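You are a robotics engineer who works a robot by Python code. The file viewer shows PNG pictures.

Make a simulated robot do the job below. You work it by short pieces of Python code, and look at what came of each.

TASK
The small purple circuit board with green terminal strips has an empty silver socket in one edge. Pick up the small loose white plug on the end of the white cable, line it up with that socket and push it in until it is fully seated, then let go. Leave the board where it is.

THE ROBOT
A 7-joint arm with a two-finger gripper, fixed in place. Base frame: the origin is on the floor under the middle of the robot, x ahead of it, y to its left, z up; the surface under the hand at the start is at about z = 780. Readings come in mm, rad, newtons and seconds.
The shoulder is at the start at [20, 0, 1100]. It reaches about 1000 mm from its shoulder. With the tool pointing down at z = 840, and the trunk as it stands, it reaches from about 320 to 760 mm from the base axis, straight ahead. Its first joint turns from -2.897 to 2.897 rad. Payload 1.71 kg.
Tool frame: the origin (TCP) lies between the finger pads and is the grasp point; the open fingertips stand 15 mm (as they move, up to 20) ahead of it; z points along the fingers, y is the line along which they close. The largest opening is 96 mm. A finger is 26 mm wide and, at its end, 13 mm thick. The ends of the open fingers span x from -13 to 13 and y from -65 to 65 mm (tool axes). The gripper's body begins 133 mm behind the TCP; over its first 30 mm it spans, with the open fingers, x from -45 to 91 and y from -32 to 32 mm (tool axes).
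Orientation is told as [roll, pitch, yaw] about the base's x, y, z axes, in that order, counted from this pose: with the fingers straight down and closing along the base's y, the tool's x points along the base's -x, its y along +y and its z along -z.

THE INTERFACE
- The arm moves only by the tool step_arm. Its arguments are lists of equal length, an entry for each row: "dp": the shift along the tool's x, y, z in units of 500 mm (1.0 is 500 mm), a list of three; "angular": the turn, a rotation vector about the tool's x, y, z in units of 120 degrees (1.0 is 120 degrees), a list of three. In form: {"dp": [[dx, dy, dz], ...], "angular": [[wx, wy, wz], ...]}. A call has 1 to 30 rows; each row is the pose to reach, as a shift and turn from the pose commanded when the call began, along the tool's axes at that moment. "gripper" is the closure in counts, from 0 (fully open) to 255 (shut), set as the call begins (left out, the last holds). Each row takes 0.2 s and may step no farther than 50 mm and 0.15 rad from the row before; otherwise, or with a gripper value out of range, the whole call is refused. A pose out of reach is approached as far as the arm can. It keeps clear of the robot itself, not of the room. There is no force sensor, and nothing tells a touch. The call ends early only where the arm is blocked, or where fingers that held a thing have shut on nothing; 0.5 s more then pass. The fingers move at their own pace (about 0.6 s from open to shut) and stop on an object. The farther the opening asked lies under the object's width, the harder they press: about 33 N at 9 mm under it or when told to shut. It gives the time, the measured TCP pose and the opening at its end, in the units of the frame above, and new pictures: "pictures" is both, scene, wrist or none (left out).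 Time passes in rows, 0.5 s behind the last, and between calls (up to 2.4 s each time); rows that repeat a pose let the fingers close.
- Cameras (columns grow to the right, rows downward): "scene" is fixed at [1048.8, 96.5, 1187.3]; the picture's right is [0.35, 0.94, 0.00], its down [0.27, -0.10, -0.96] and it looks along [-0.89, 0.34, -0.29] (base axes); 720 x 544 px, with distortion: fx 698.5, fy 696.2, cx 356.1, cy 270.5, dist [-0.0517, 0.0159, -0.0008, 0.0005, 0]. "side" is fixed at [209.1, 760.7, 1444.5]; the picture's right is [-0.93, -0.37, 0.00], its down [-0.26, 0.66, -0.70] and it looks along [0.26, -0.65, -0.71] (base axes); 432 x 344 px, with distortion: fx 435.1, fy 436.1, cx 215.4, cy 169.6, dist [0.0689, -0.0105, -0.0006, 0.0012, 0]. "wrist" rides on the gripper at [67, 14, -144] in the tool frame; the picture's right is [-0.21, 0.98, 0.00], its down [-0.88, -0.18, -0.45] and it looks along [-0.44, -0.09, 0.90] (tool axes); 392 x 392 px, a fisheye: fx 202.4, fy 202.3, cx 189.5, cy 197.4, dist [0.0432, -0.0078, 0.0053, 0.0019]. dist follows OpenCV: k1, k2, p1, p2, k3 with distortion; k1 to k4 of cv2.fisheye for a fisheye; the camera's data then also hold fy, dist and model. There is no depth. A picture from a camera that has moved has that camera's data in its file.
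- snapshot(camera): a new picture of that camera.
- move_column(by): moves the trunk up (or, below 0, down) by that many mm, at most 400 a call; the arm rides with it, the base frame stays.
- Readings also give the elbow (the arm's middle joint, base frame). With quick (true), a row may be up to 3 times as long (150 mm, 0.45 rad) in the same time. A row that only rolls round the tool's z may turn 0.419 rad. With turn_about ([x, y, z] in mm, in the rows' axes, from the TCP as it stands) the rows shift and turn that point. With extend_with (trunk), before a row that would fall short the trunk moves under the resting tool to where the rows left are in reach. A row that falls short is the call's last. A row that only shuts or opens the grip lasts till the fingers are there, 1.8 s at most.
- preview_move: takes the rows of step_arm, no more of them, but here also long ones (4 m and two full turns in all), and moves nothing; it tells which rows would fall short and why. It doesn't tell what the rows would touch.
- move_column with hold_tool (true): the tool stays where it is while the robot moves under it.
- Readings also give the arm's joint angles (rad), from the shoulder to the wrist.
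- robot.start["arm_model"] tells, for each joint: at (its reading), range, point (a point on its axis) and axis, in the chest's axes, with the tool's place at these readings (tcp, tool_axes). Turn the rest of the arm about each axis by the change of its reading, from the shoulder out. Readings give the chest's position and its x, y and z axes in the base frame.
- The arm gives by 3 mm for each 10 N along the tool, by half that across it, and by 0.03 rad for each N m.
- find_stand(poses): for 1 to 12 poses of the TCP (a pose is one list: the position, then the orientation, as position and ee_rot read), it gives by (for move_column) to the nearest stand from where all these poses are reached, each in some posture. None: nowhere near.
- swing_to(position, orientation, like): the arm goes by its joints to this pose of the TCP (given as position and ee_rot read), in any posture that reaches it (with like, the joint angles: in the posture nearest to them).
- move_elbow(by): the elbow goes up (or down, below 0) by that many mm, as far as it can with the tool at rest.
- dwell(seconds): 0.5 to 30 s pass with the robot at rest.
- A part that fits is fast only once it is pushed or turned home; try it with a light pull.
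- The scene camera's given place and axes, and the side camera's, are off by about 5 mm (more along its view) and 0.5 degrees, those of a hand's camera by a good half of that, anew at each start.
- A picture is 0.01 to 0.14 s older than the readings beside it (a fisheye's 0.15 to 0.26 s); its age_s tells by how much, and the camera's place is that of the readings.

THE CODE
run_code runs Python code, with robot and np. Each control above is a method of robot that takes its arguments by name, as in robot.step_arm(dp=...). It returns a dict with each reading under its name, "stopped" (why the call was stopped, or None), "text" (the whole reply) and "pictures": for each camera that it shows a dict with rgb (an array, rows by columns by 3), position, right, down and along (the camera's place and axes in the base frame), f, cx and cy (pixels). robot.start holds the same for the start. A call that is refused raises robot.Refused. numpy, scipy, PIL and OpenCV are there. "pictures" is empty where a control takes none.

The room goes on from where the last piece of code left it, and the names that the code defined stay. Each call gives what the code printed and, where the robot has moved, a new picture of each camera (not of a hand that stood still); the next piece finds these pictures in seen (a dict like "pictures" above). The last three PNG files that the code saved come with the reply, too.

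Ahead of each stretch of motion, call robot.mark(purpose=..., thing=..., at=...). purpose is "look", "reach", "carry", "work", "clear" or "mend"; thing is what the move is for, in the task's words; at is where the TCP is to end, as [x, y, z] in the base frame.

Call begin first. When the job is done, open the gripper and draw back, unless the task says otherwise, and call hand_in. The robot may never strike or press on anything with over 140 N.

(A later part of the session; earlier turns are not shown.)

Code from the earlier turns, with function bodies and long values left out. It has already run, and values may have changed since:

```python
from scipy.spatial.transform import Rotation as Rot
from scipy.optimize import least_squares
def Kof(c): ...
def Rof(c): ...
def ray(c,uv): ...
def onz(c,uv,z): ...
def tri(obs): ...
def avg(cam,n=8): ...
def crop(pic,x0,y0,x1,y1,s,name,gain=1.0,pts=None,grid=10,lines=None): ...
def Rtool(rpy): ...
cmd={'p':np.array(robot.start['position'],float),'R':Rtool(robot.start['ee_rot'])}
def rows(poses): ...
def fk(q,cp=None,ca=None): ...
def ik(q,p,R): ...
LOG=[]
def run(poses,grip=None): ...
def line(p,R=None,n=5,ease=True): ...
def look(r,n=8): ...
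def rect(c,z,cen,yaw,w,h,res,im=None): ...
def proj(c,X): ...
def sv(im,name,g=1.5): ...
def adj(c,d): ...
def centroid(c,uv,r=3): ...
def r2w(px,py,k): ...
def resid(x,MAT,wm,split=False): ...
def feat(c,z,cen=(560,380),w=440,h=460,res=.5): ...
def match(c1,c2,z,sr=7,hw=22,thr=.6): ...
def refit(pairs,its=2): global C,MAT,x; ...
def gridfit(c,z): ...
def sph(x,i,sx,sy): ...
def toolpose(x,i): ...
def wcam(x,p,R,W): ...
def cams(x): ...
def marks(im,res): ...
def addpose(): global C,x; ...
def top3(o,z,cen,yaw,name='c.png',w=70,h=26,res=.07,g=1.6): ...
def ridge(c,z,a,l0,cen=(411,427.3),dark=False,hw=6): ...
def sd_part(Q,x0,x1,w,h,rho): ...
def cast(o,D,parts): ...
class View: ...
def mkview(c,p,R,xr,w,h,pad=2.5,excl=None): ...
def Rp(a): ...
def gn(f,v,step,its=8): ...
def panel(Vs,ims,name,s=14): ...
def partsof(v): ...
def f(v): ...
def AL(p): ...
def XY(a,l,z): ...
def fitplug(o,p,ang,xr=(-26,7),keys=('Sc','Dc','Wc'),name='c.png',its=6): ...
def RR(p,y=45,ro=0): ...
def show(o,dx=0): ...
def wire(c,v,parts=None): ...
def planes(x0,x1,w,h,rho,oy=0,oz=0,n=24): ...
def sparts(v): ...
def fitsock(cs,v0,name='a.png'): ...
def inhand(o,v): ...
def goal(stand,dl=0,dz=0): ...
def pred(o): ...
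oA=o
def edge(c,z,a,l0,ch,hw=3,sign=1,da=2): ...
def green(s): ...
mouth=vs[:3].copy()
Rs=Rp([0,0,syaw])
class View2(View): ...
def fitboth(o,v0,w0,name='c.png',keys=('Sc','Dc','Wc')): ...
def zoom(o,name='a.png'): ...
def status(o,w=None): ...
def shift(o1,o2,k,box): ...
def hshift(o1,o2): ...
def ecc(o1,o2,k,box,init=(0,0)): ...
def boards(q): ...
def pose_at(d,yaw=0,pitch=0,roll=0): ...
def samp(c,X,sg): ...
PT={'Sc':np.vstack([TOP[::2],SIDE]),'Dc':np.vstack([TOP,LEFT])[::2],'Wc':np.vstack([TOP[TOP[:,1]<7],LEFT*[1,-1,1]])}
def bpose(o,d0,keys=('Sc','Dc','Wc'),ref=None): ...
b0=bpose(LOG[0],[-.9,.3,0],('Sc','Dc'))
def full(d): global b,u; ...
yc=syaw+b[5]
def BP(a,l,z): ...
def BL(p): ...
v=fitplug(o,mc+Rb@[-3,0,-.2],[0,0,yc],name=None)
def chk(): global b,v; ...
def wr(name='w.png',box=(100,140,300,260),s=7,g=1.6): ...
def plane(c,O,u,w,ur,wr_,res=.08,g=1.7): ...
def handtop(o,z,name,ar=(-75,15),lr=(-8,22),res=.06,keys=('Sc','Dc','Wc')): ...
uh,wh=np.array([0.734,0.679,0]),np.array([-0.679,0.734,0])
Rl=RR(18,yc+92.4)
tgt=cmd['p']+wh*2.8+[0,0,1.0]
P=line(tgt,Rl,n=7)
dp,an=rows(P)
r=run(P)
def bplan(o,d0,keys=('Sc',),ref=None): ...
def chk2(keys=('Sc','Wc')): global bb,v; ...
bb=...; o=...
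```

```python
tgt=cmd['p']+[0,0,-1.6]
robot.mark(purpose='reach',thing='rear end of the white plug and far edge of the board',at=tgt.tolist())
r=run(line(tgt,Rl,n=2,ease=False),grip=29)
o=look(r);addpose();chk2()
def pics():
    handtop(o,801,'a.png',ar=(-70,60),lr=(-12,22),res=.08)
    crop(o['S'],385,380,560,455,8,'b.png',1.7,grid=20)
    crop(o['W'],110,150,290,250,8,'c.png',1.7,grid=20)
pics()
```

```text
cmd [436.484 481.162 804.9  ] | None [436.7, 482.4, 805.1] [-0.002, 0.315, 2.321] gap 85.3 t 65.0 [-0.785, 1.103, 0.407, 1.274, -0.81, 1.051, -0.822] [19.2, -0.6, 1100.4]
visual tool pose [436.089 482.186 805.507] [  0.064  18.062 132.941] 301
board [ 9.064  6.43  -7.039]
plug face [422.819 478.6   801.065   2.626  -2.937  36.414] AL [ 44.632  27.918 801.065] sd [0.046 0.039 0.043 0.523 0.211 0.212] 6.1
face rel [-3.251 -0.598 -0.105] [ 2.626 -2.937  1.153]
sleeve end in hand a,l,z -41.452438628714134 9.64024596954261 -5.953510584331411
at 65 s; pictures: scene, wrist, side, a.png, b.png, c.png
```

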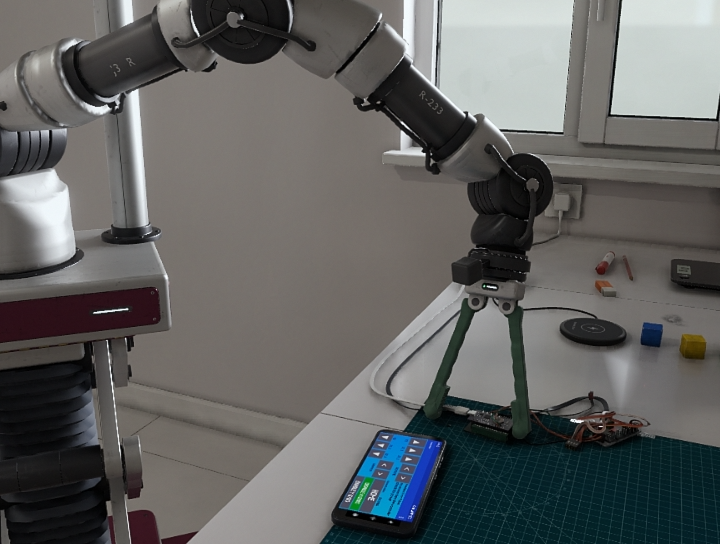

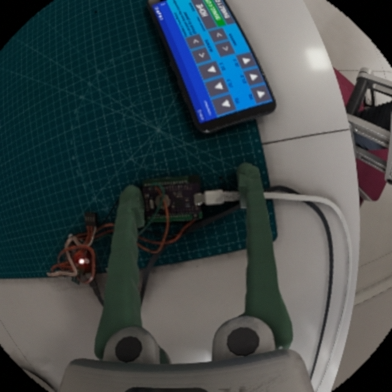

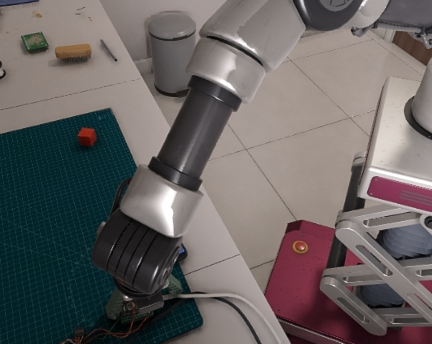

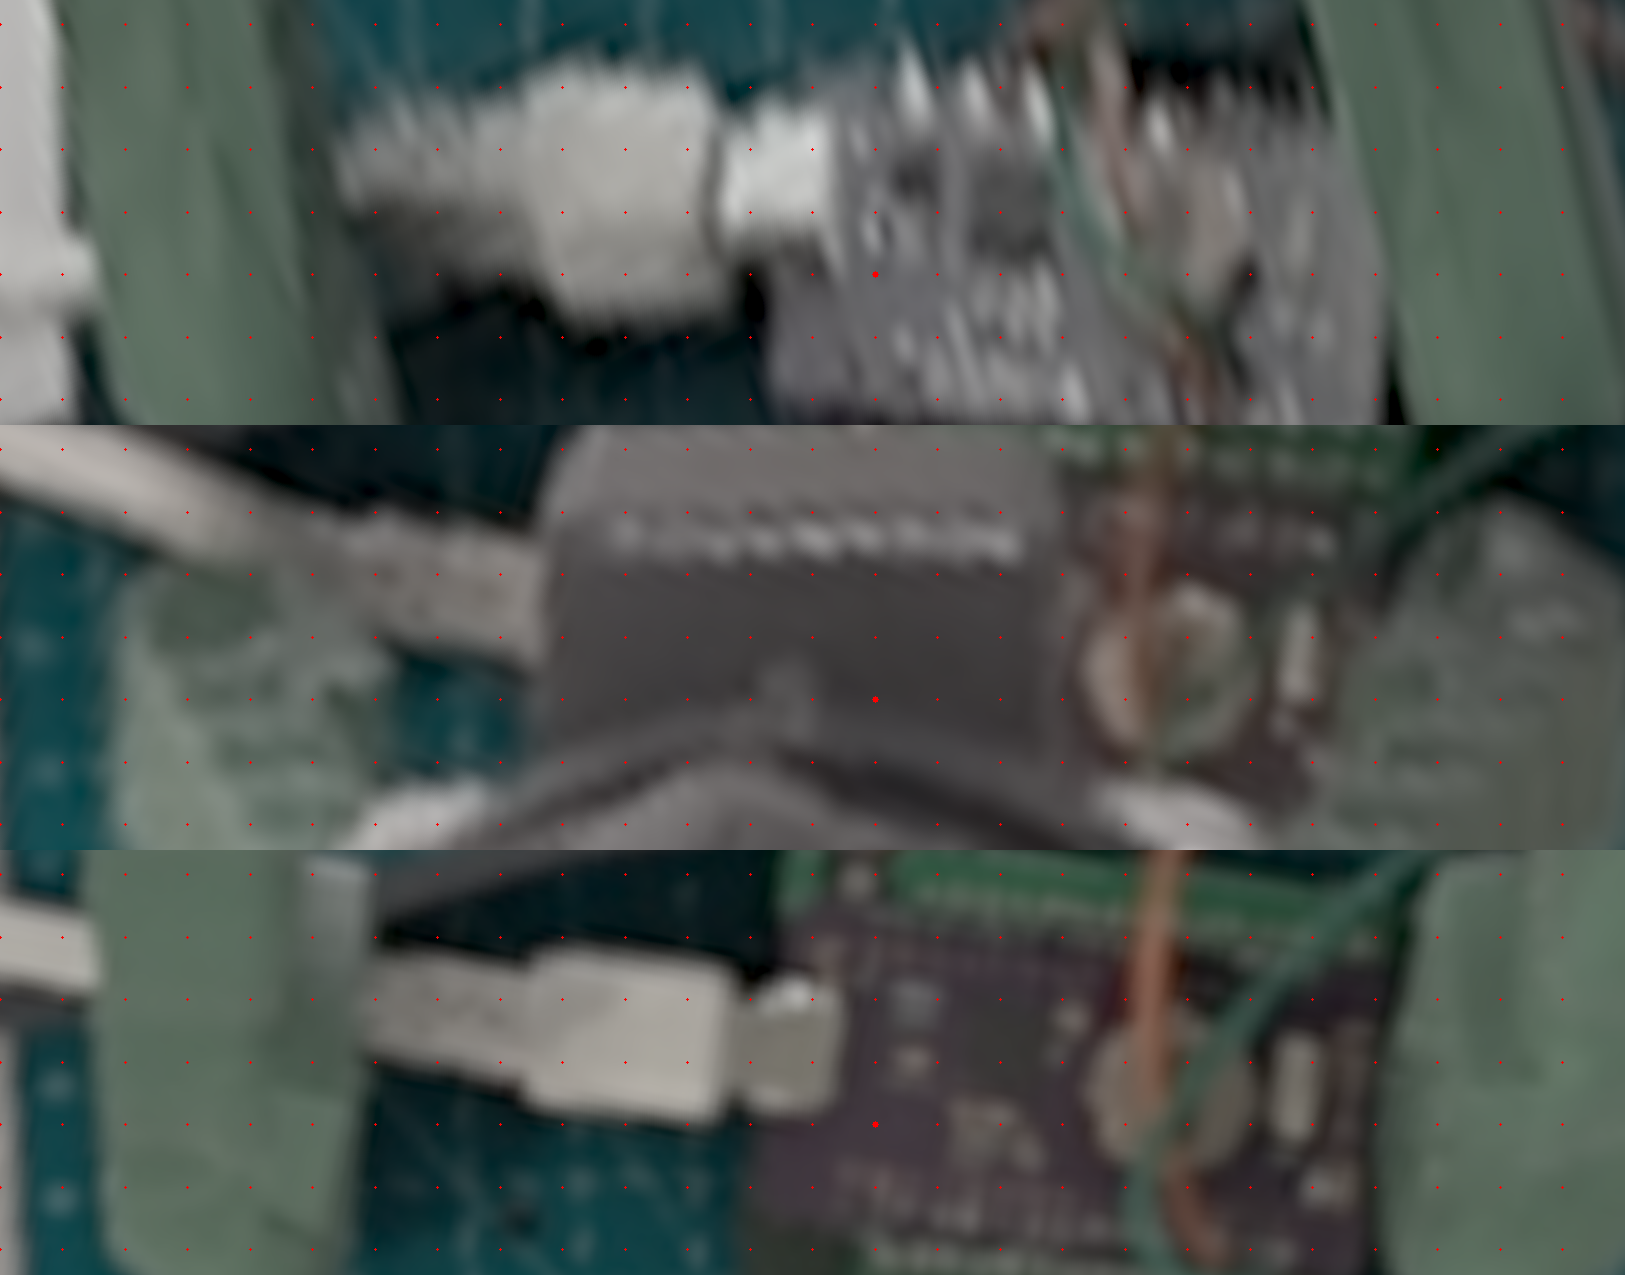

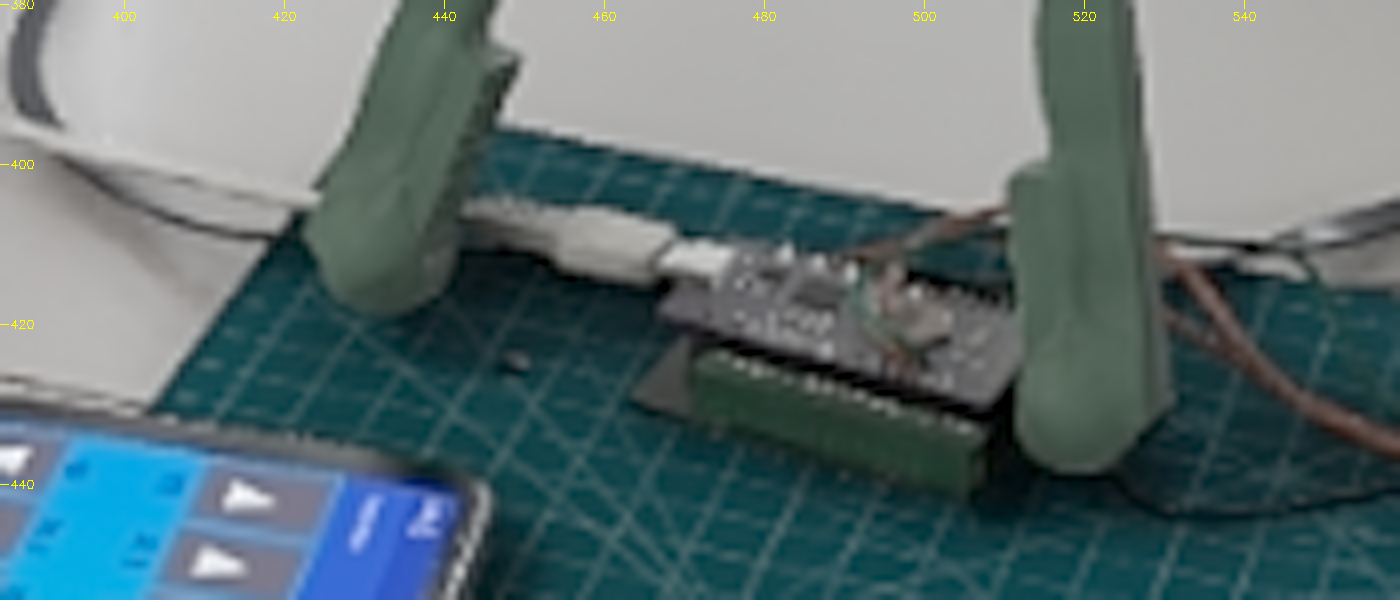

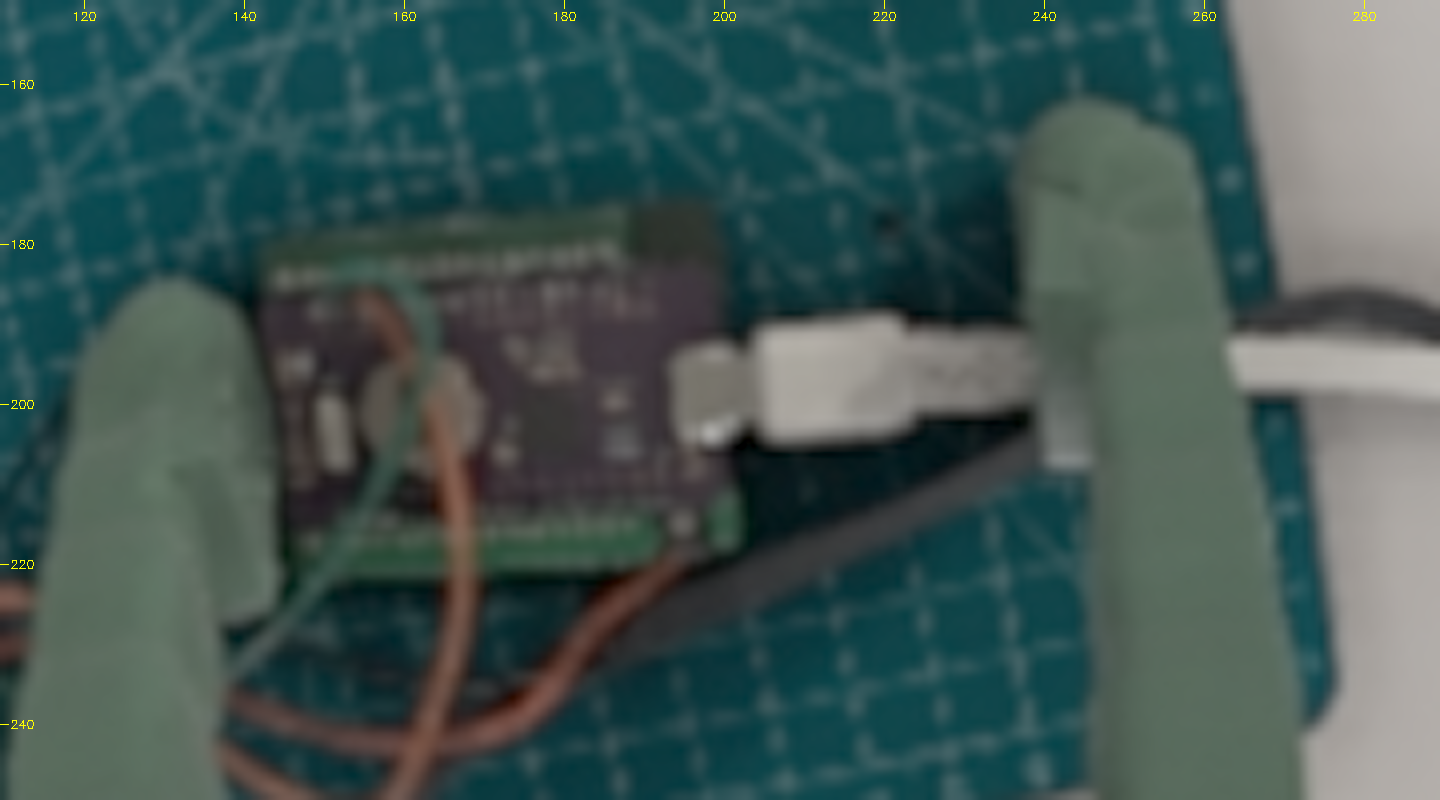

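```python
robot.mark(purpose='work',thing='white plug: press it fully into the socket, with the far finger backing the board',at=cmd['p'].tolist())
r=run([(cmd['p'],cmd['R'])],grip=42)
o=look(r);addpose();chk2();pics()
```

```text
cmd [436.484 481.162 804.9  ] | None [436.9, 482.3, 805.1] [-0.001, 0.313, 2.322] gap 83.6 t 65.5 [-0.784, 1.103, 0.407, 1.272, -0.808, 1.051, -0.824] [19.2, -0.6, 1100.4]
visual tool pose [436.525 482.127 805.148] [  0.068  17.986 132.945] 301
board [ 8.288  5.786 -5.992]
plug face [423.715 478.946 801.079   1.399  -3.39   36.33 ] AL [ 45.509  27.528 801.079] sd [0.043 0.04  0.046 0.512 0.21  0.175] 6.3
face rel [-1.631 -0.07  -0.09 ] [ 1.399 -3.39   0.022]
sleeve end in hand a,l,z -40.82289410507904 9.666729178136427 -5.813039940881822
at 66 s; pictures: scene, wrist, side, a.png, b.png, c.png
```

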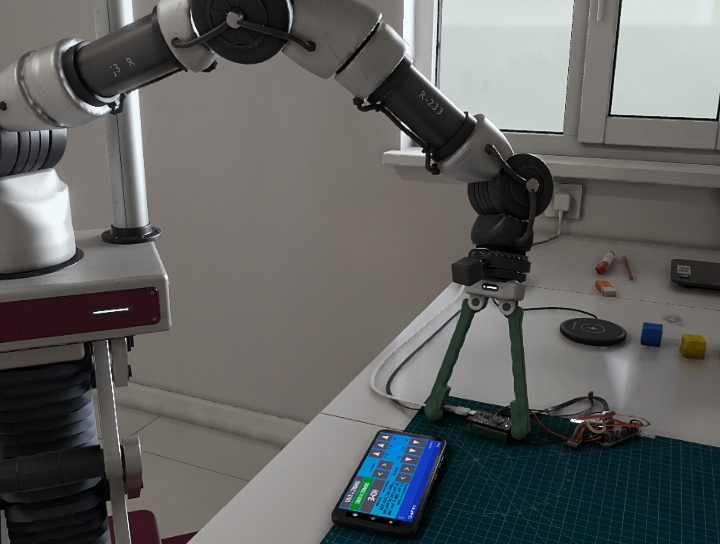

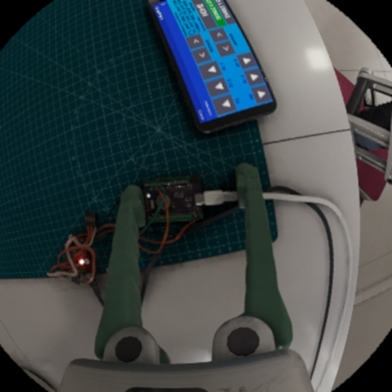

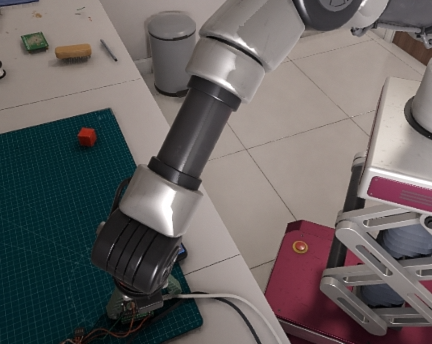

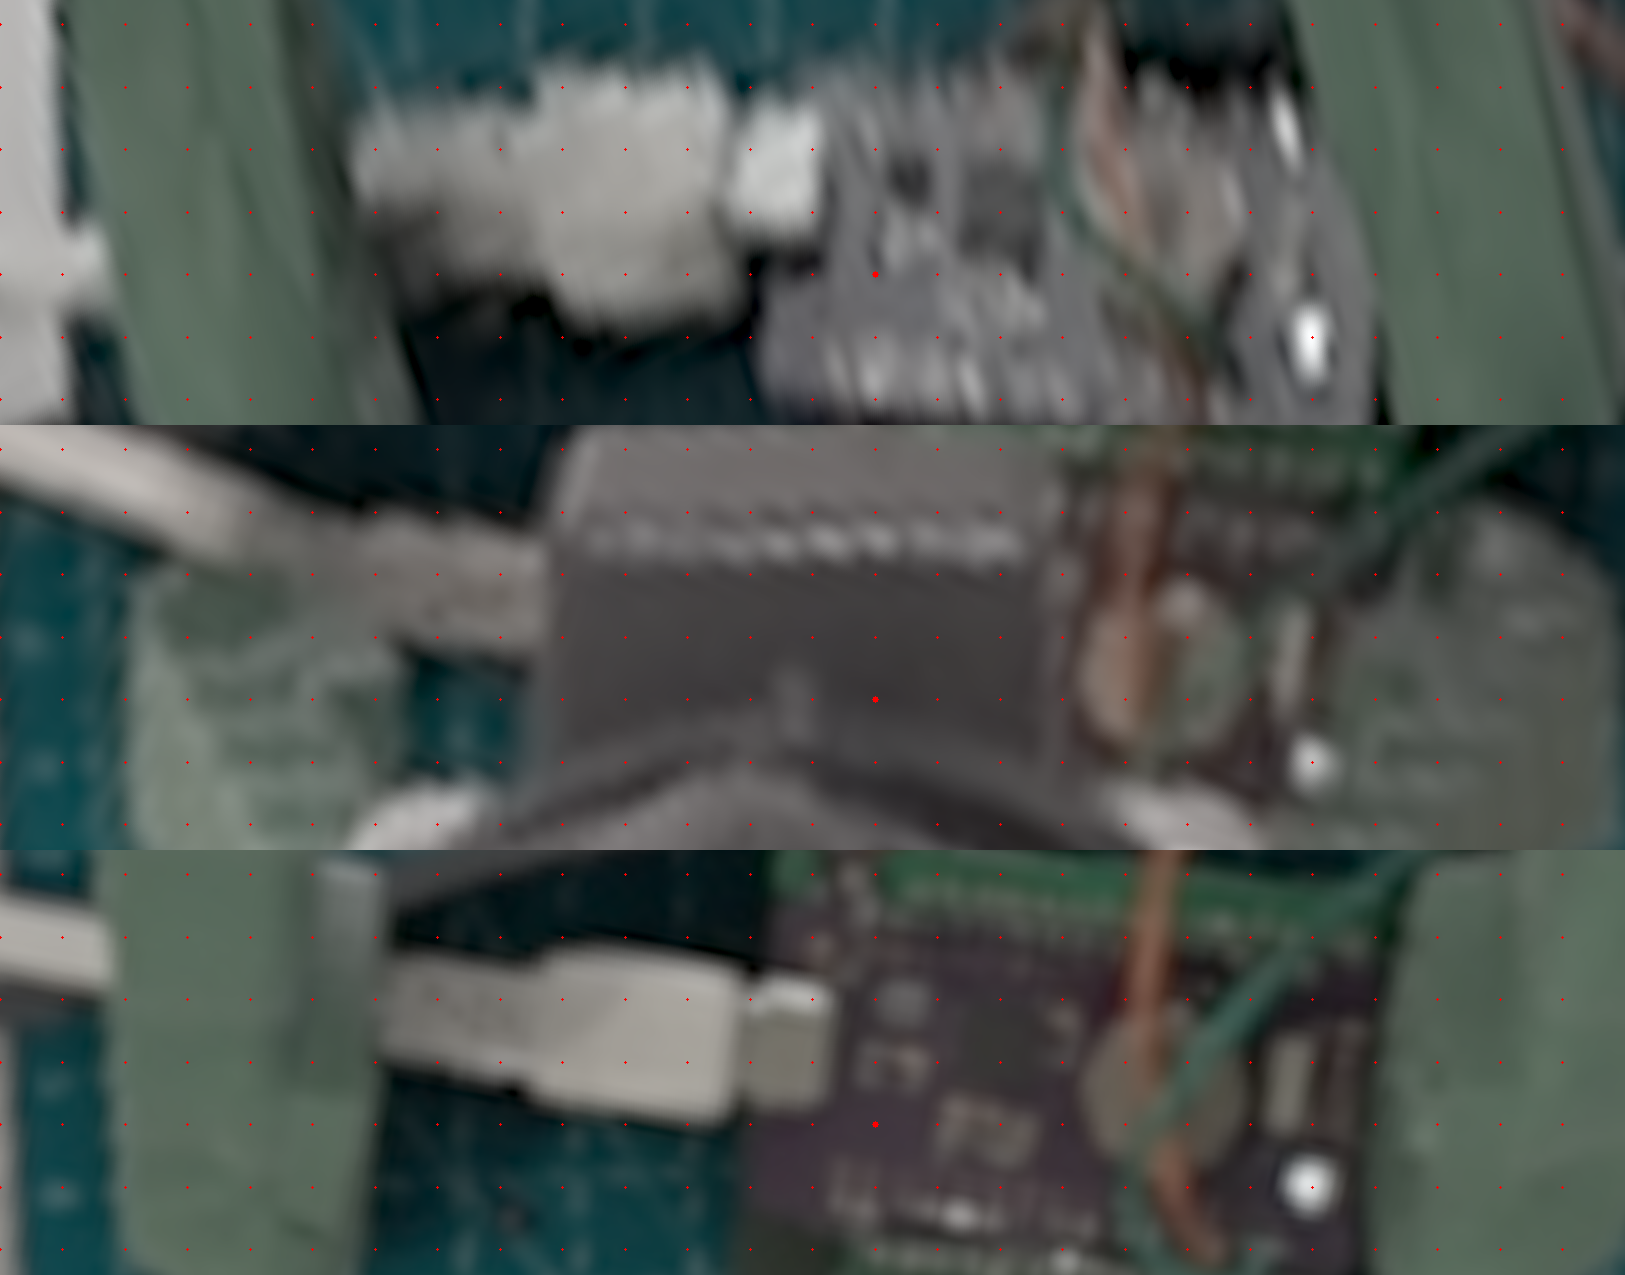

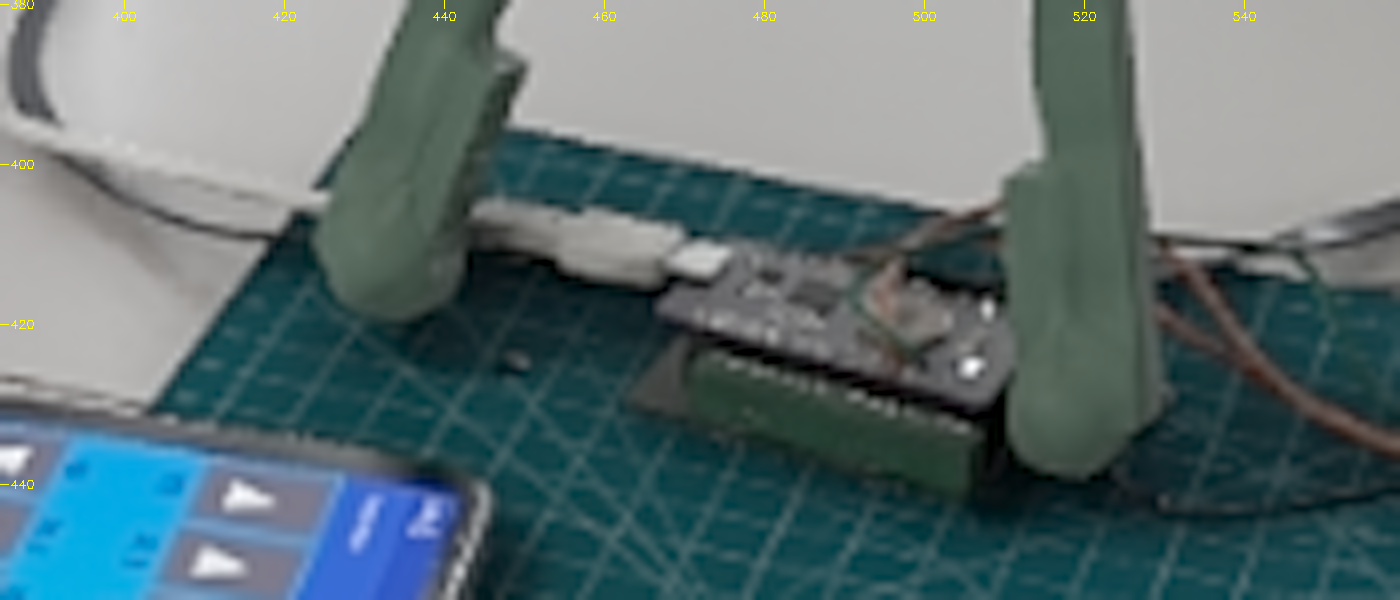

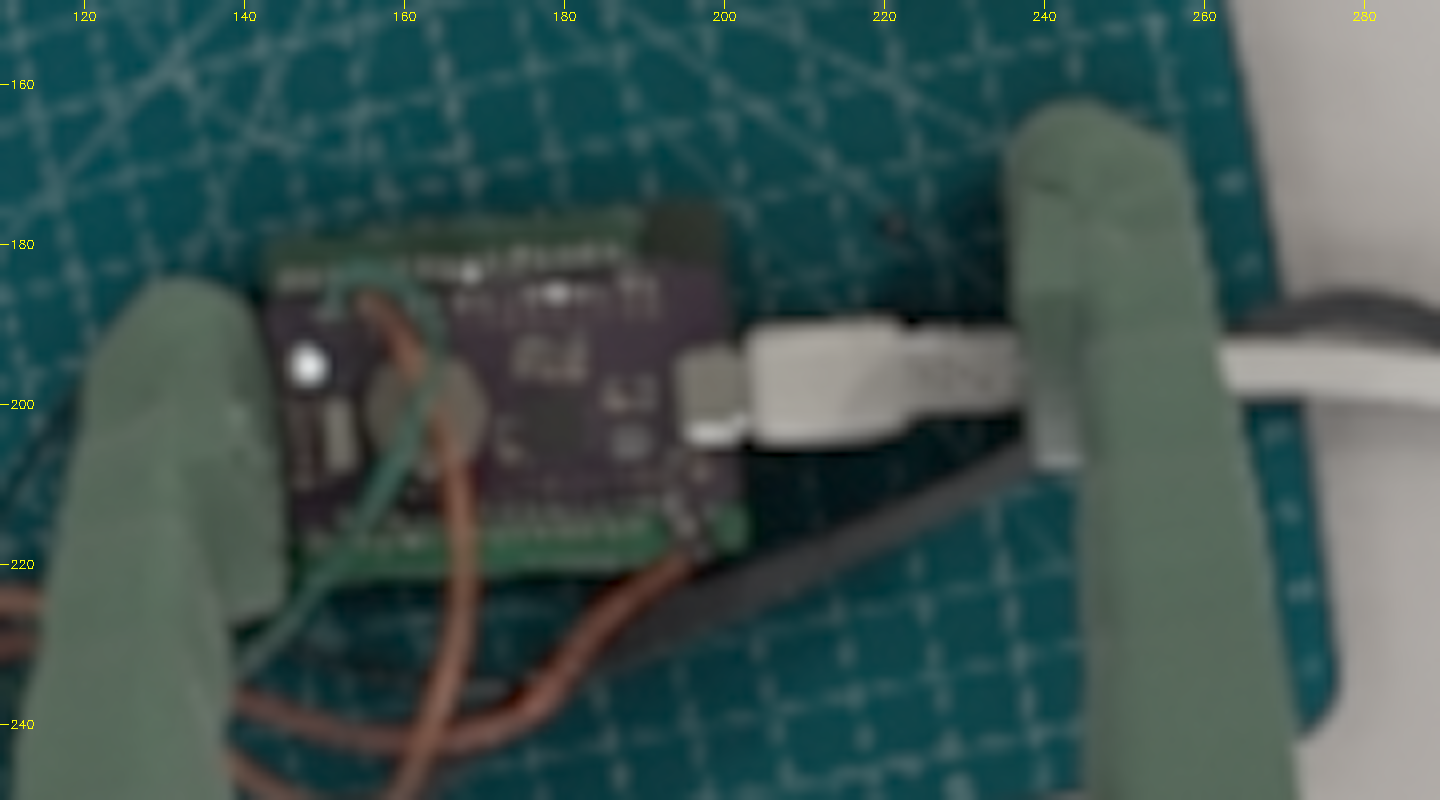

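```python
o45=o;bb45=bb.copy()
for i in (0,1,2):
    q=dict(LOG[i]);q['Sc']=dict(C['S'],rgb=q['S']['rgb']);q['Dc']=dict(C['D'],rgb=q['D']['rgb'])
    print(i,bplan(q,[-.9,.5,-.8]),bplan(q,[-.9,.5,-.8],('Sc','Dc')))
print(b0)
def goal(bb,bg):
    dR=Rp([0,0,bg[2]-bb[2]]);m=mouth+Rs@[bb[0],bb[1],0];mg=mouth+Rs@[bg[0],bg[1],0]
    pg=mg+dR@(o['pv']-m)
    return cmd['p']+pg-o['pv'],dR@cmd['R']
pg,Rg=goal(bb,[-1.3,.56,-.78]);print(pg,cmd['p'])
crop(o['S'],320,420,460,540,8,'a.png',1.0,grid=20)
crop(LOG[0]['S'],320,420,460,540,8,'b.png',1.0,grid=20)
```

```text
0 [-0.874  0.432 -0.797] [-0.855  0.503 -0.811]
1 [-0.802  0.508 -0.896] [-0.801  0.578 -0.866]
2 [-0.816  0.579 -1.055] [-0.81   0.662 -1.022]
[-0.883  0.561 -0.074 -0.113  0.004 -0.776]
[432.666 471.883 804.9  ] [436.484 481.162 804.9  ]
at 66 s; pictures: a.png, b.png
```

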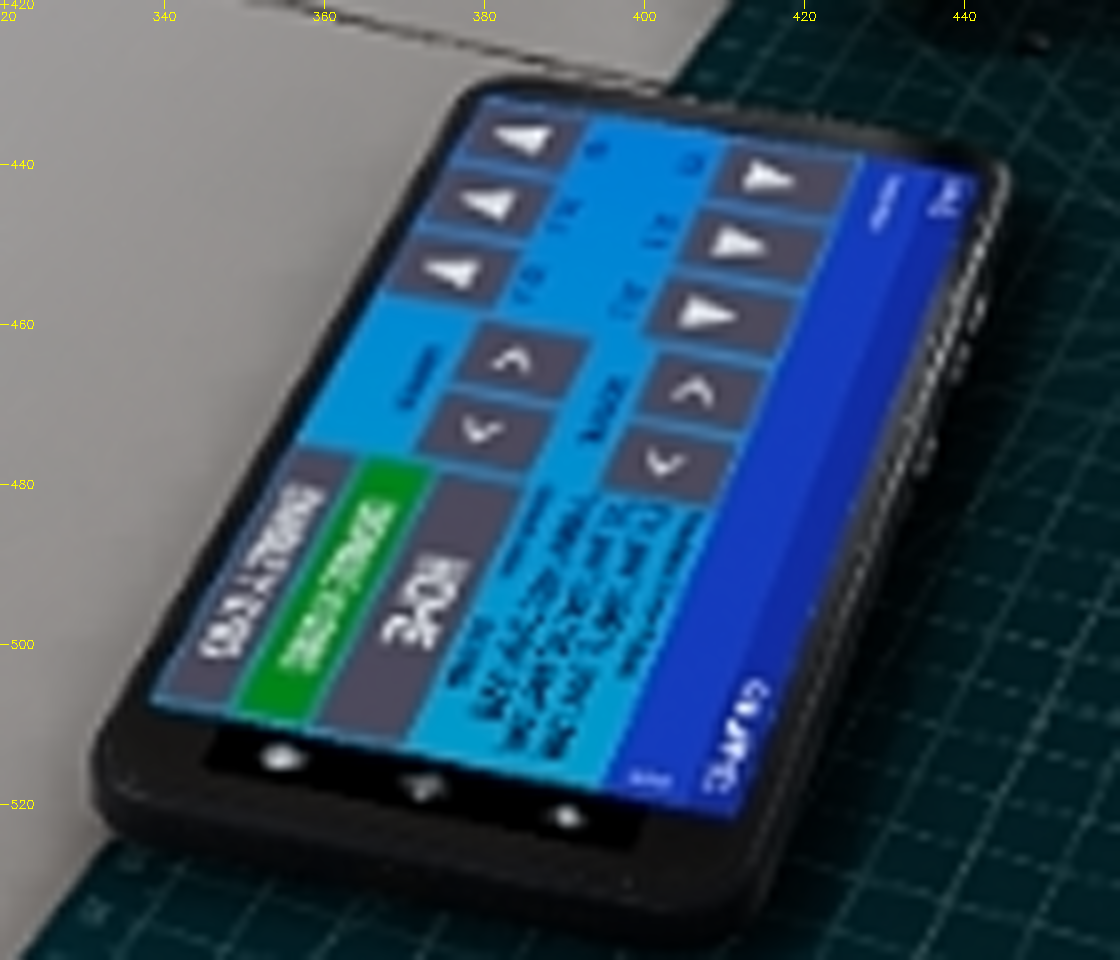

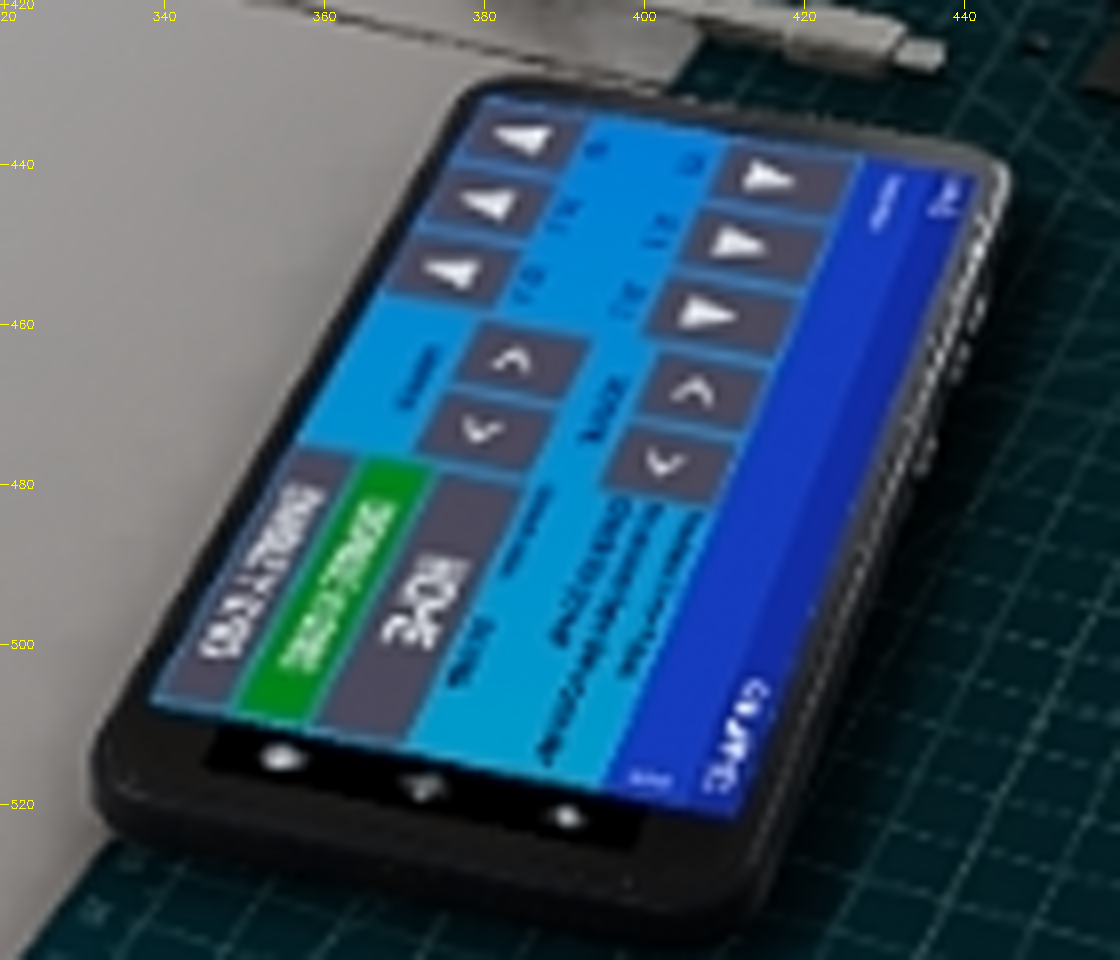

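```python
tgt=pg+[0,0,.4]
robot.mark(purpose='mend',thing='purple circuit board: slide it back to where it lay',at=tgt.tolist())
r=run(line(tgt,Rg,n=6))
o=look(r);addpose();bb=np.array([-1,.6,-.8]);chk2();pics()
```

```text
cmd [432.666 471.883 805.3  ] | None [431.7, 472.4, 805.2] [-0.003, 0.313, 2.409] gap 83.6 t 67.0 [-0.77, 1.065, 0.408, 1.365, -0.848, 0.988, -0.855] [19.1, -0.7, 1100.4]
visual tool pose [432.365 473.46  806.205] [ -0.146  17.961 137.753] 300
board [-1.701  1.431  0.505]
plug face [419.817 468.932 801.029   1.965  -2.286  40.203] AL [ 35.673  23.203 801.029] sd [0.041 0.037 0.043 0.508 0.176 0.185] 5.6
face rel [-1.264 -0.316 -0.14 ] [ 1.965 -2.286 -2.602]
sleeve end in hand a,l,z -41.72870137303604 6.51622572664132 -6.352565243735057
at 67 s; pictures: scene, wrist, side, a.png, b.png, c.png
```

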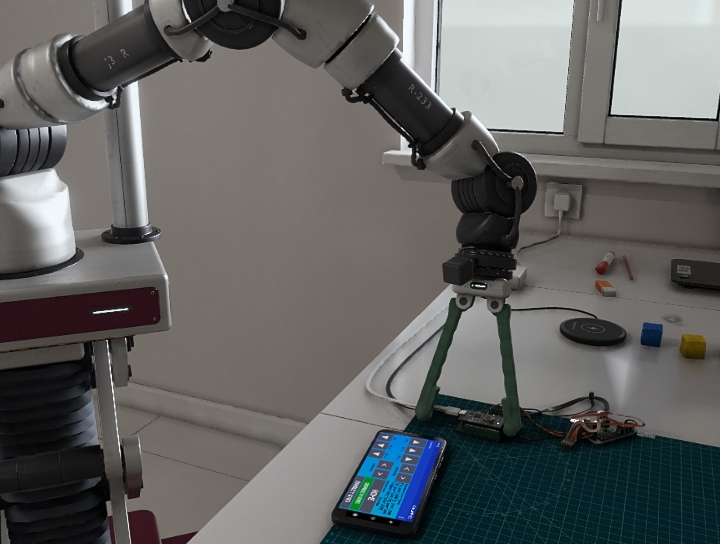

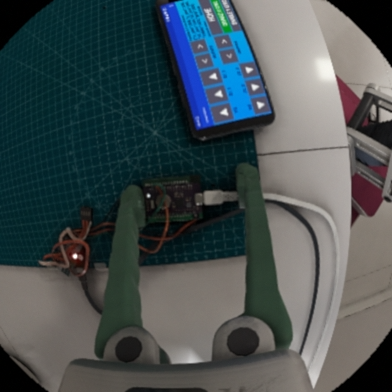

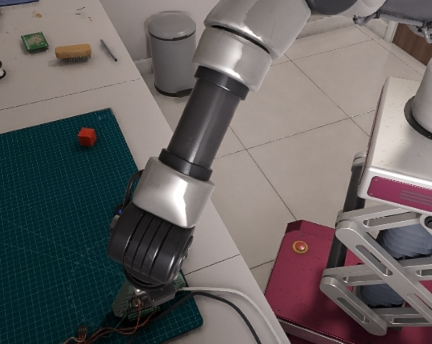

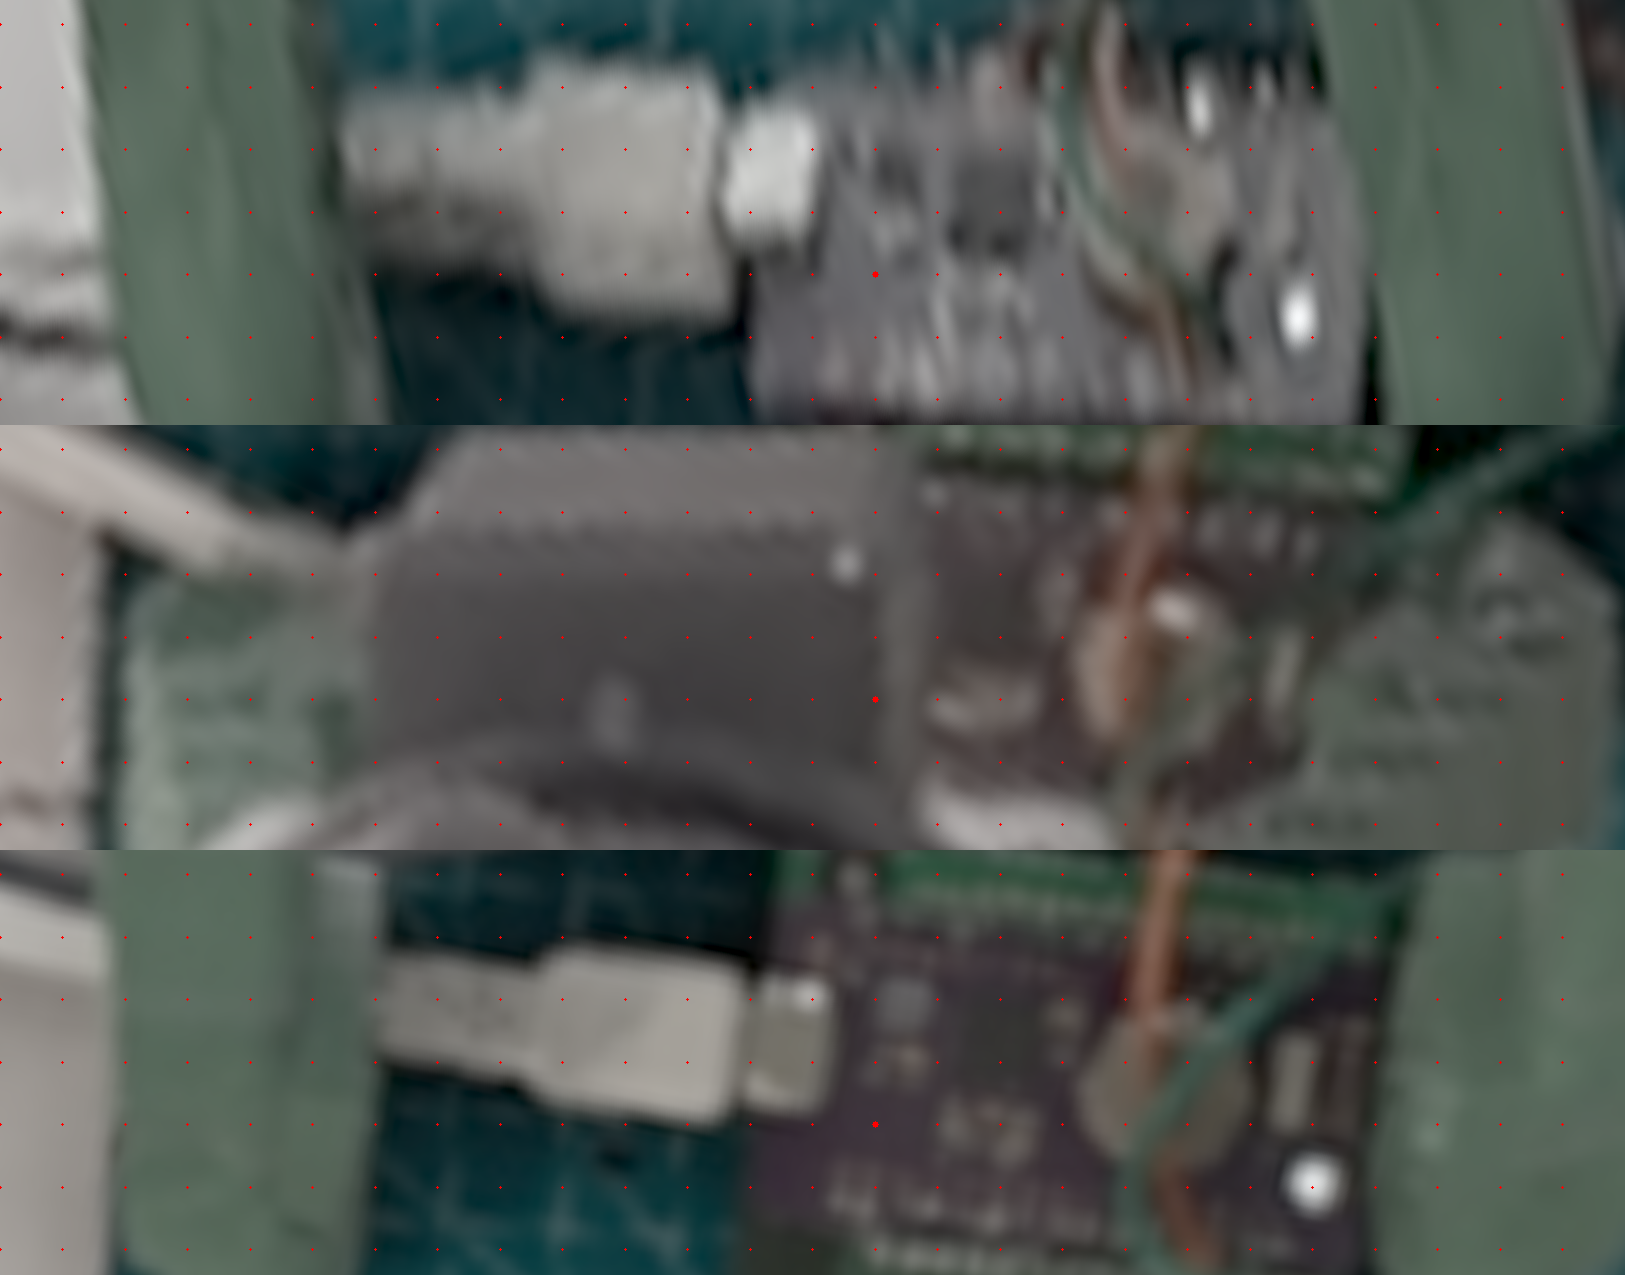

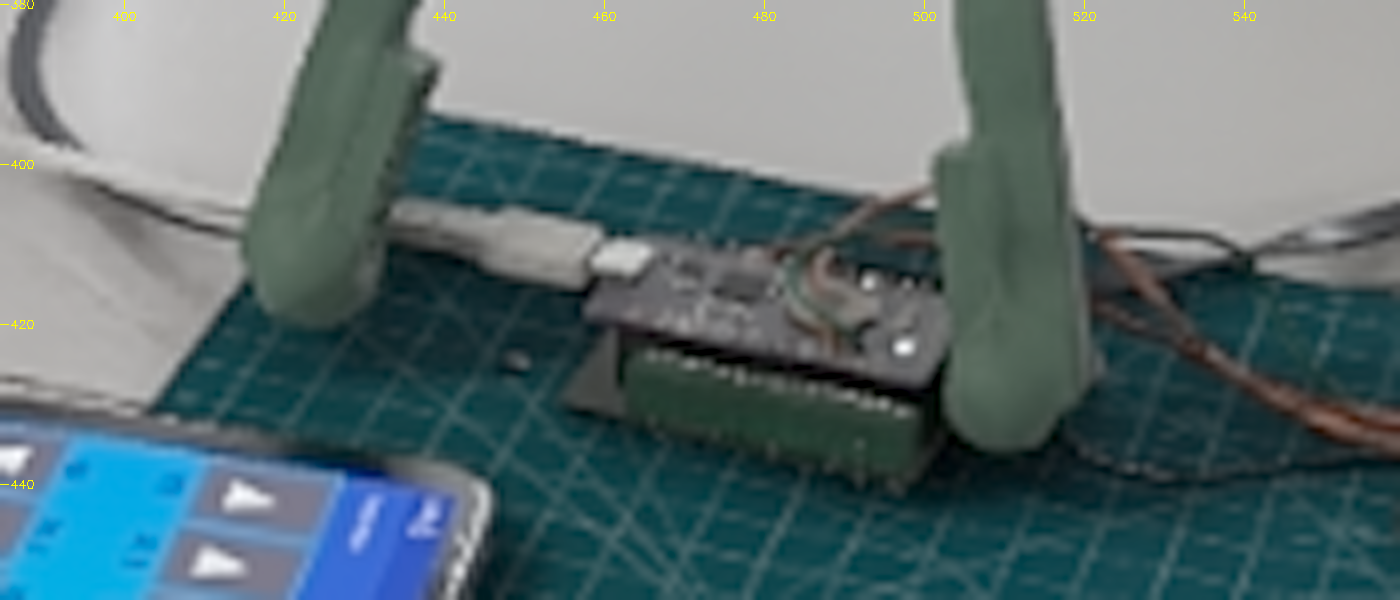

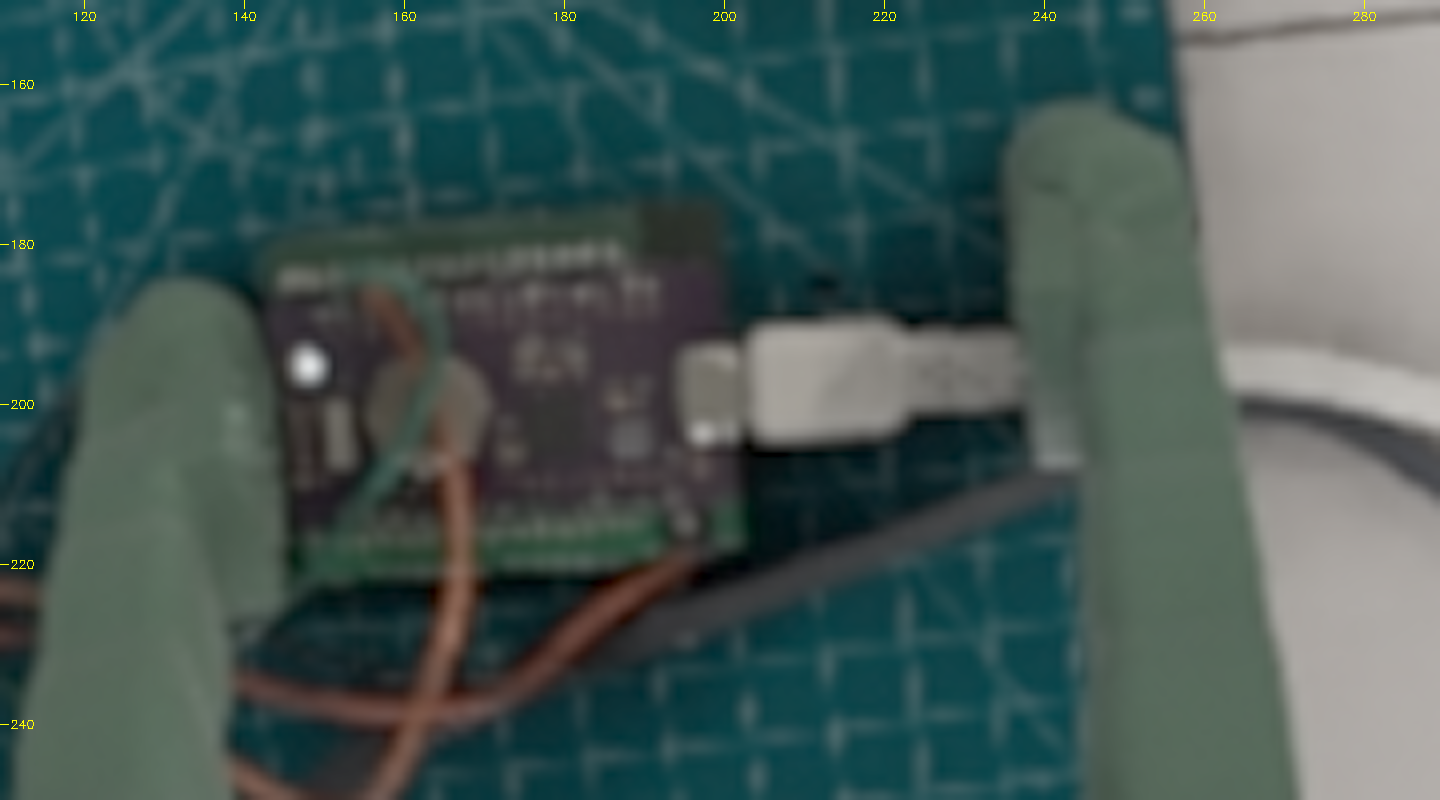

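```python
robot.mark(purpose='clear',thing='white plug and board',at=cmd['p'].tolist())
r=run([(cmd['p'],cmd['R'])],grip=0)
o=look(r);addpose();chk2();pics()
```

```text
cmd [432.666 471.883 805.3  ] | None [432.5, 472.4, 803.5] [-0.001, 0.313, 2.409] gap 95.7 t 67.7 [-0.768, 1.066, 0.408, 1.367, -0.85, 0.984, -0.855] [19.3, -0.6, 1100.4]
visual tool pose [431.998 472.38  804.032] [  0.045  17.839 138.144] 295
board [ 2.972  2.512 -3.211]
plug face [421.808 472.76  801.045   2.32    0.129  39.248] AL [ 39.788  24.502 801.045] sd [0.033 0.028 0.036 0.426 0.161 0.129] 4.8
face rel [-1.888 -0.023 -0.124] [2.32  0.129 0.159]
sleeve end in hand a,l,z -36.662598023143666 9.010310931642644 -2.9206938227722503
at 68 s; pictures: scene, wrist, side, a.png, b.png, c.png
```

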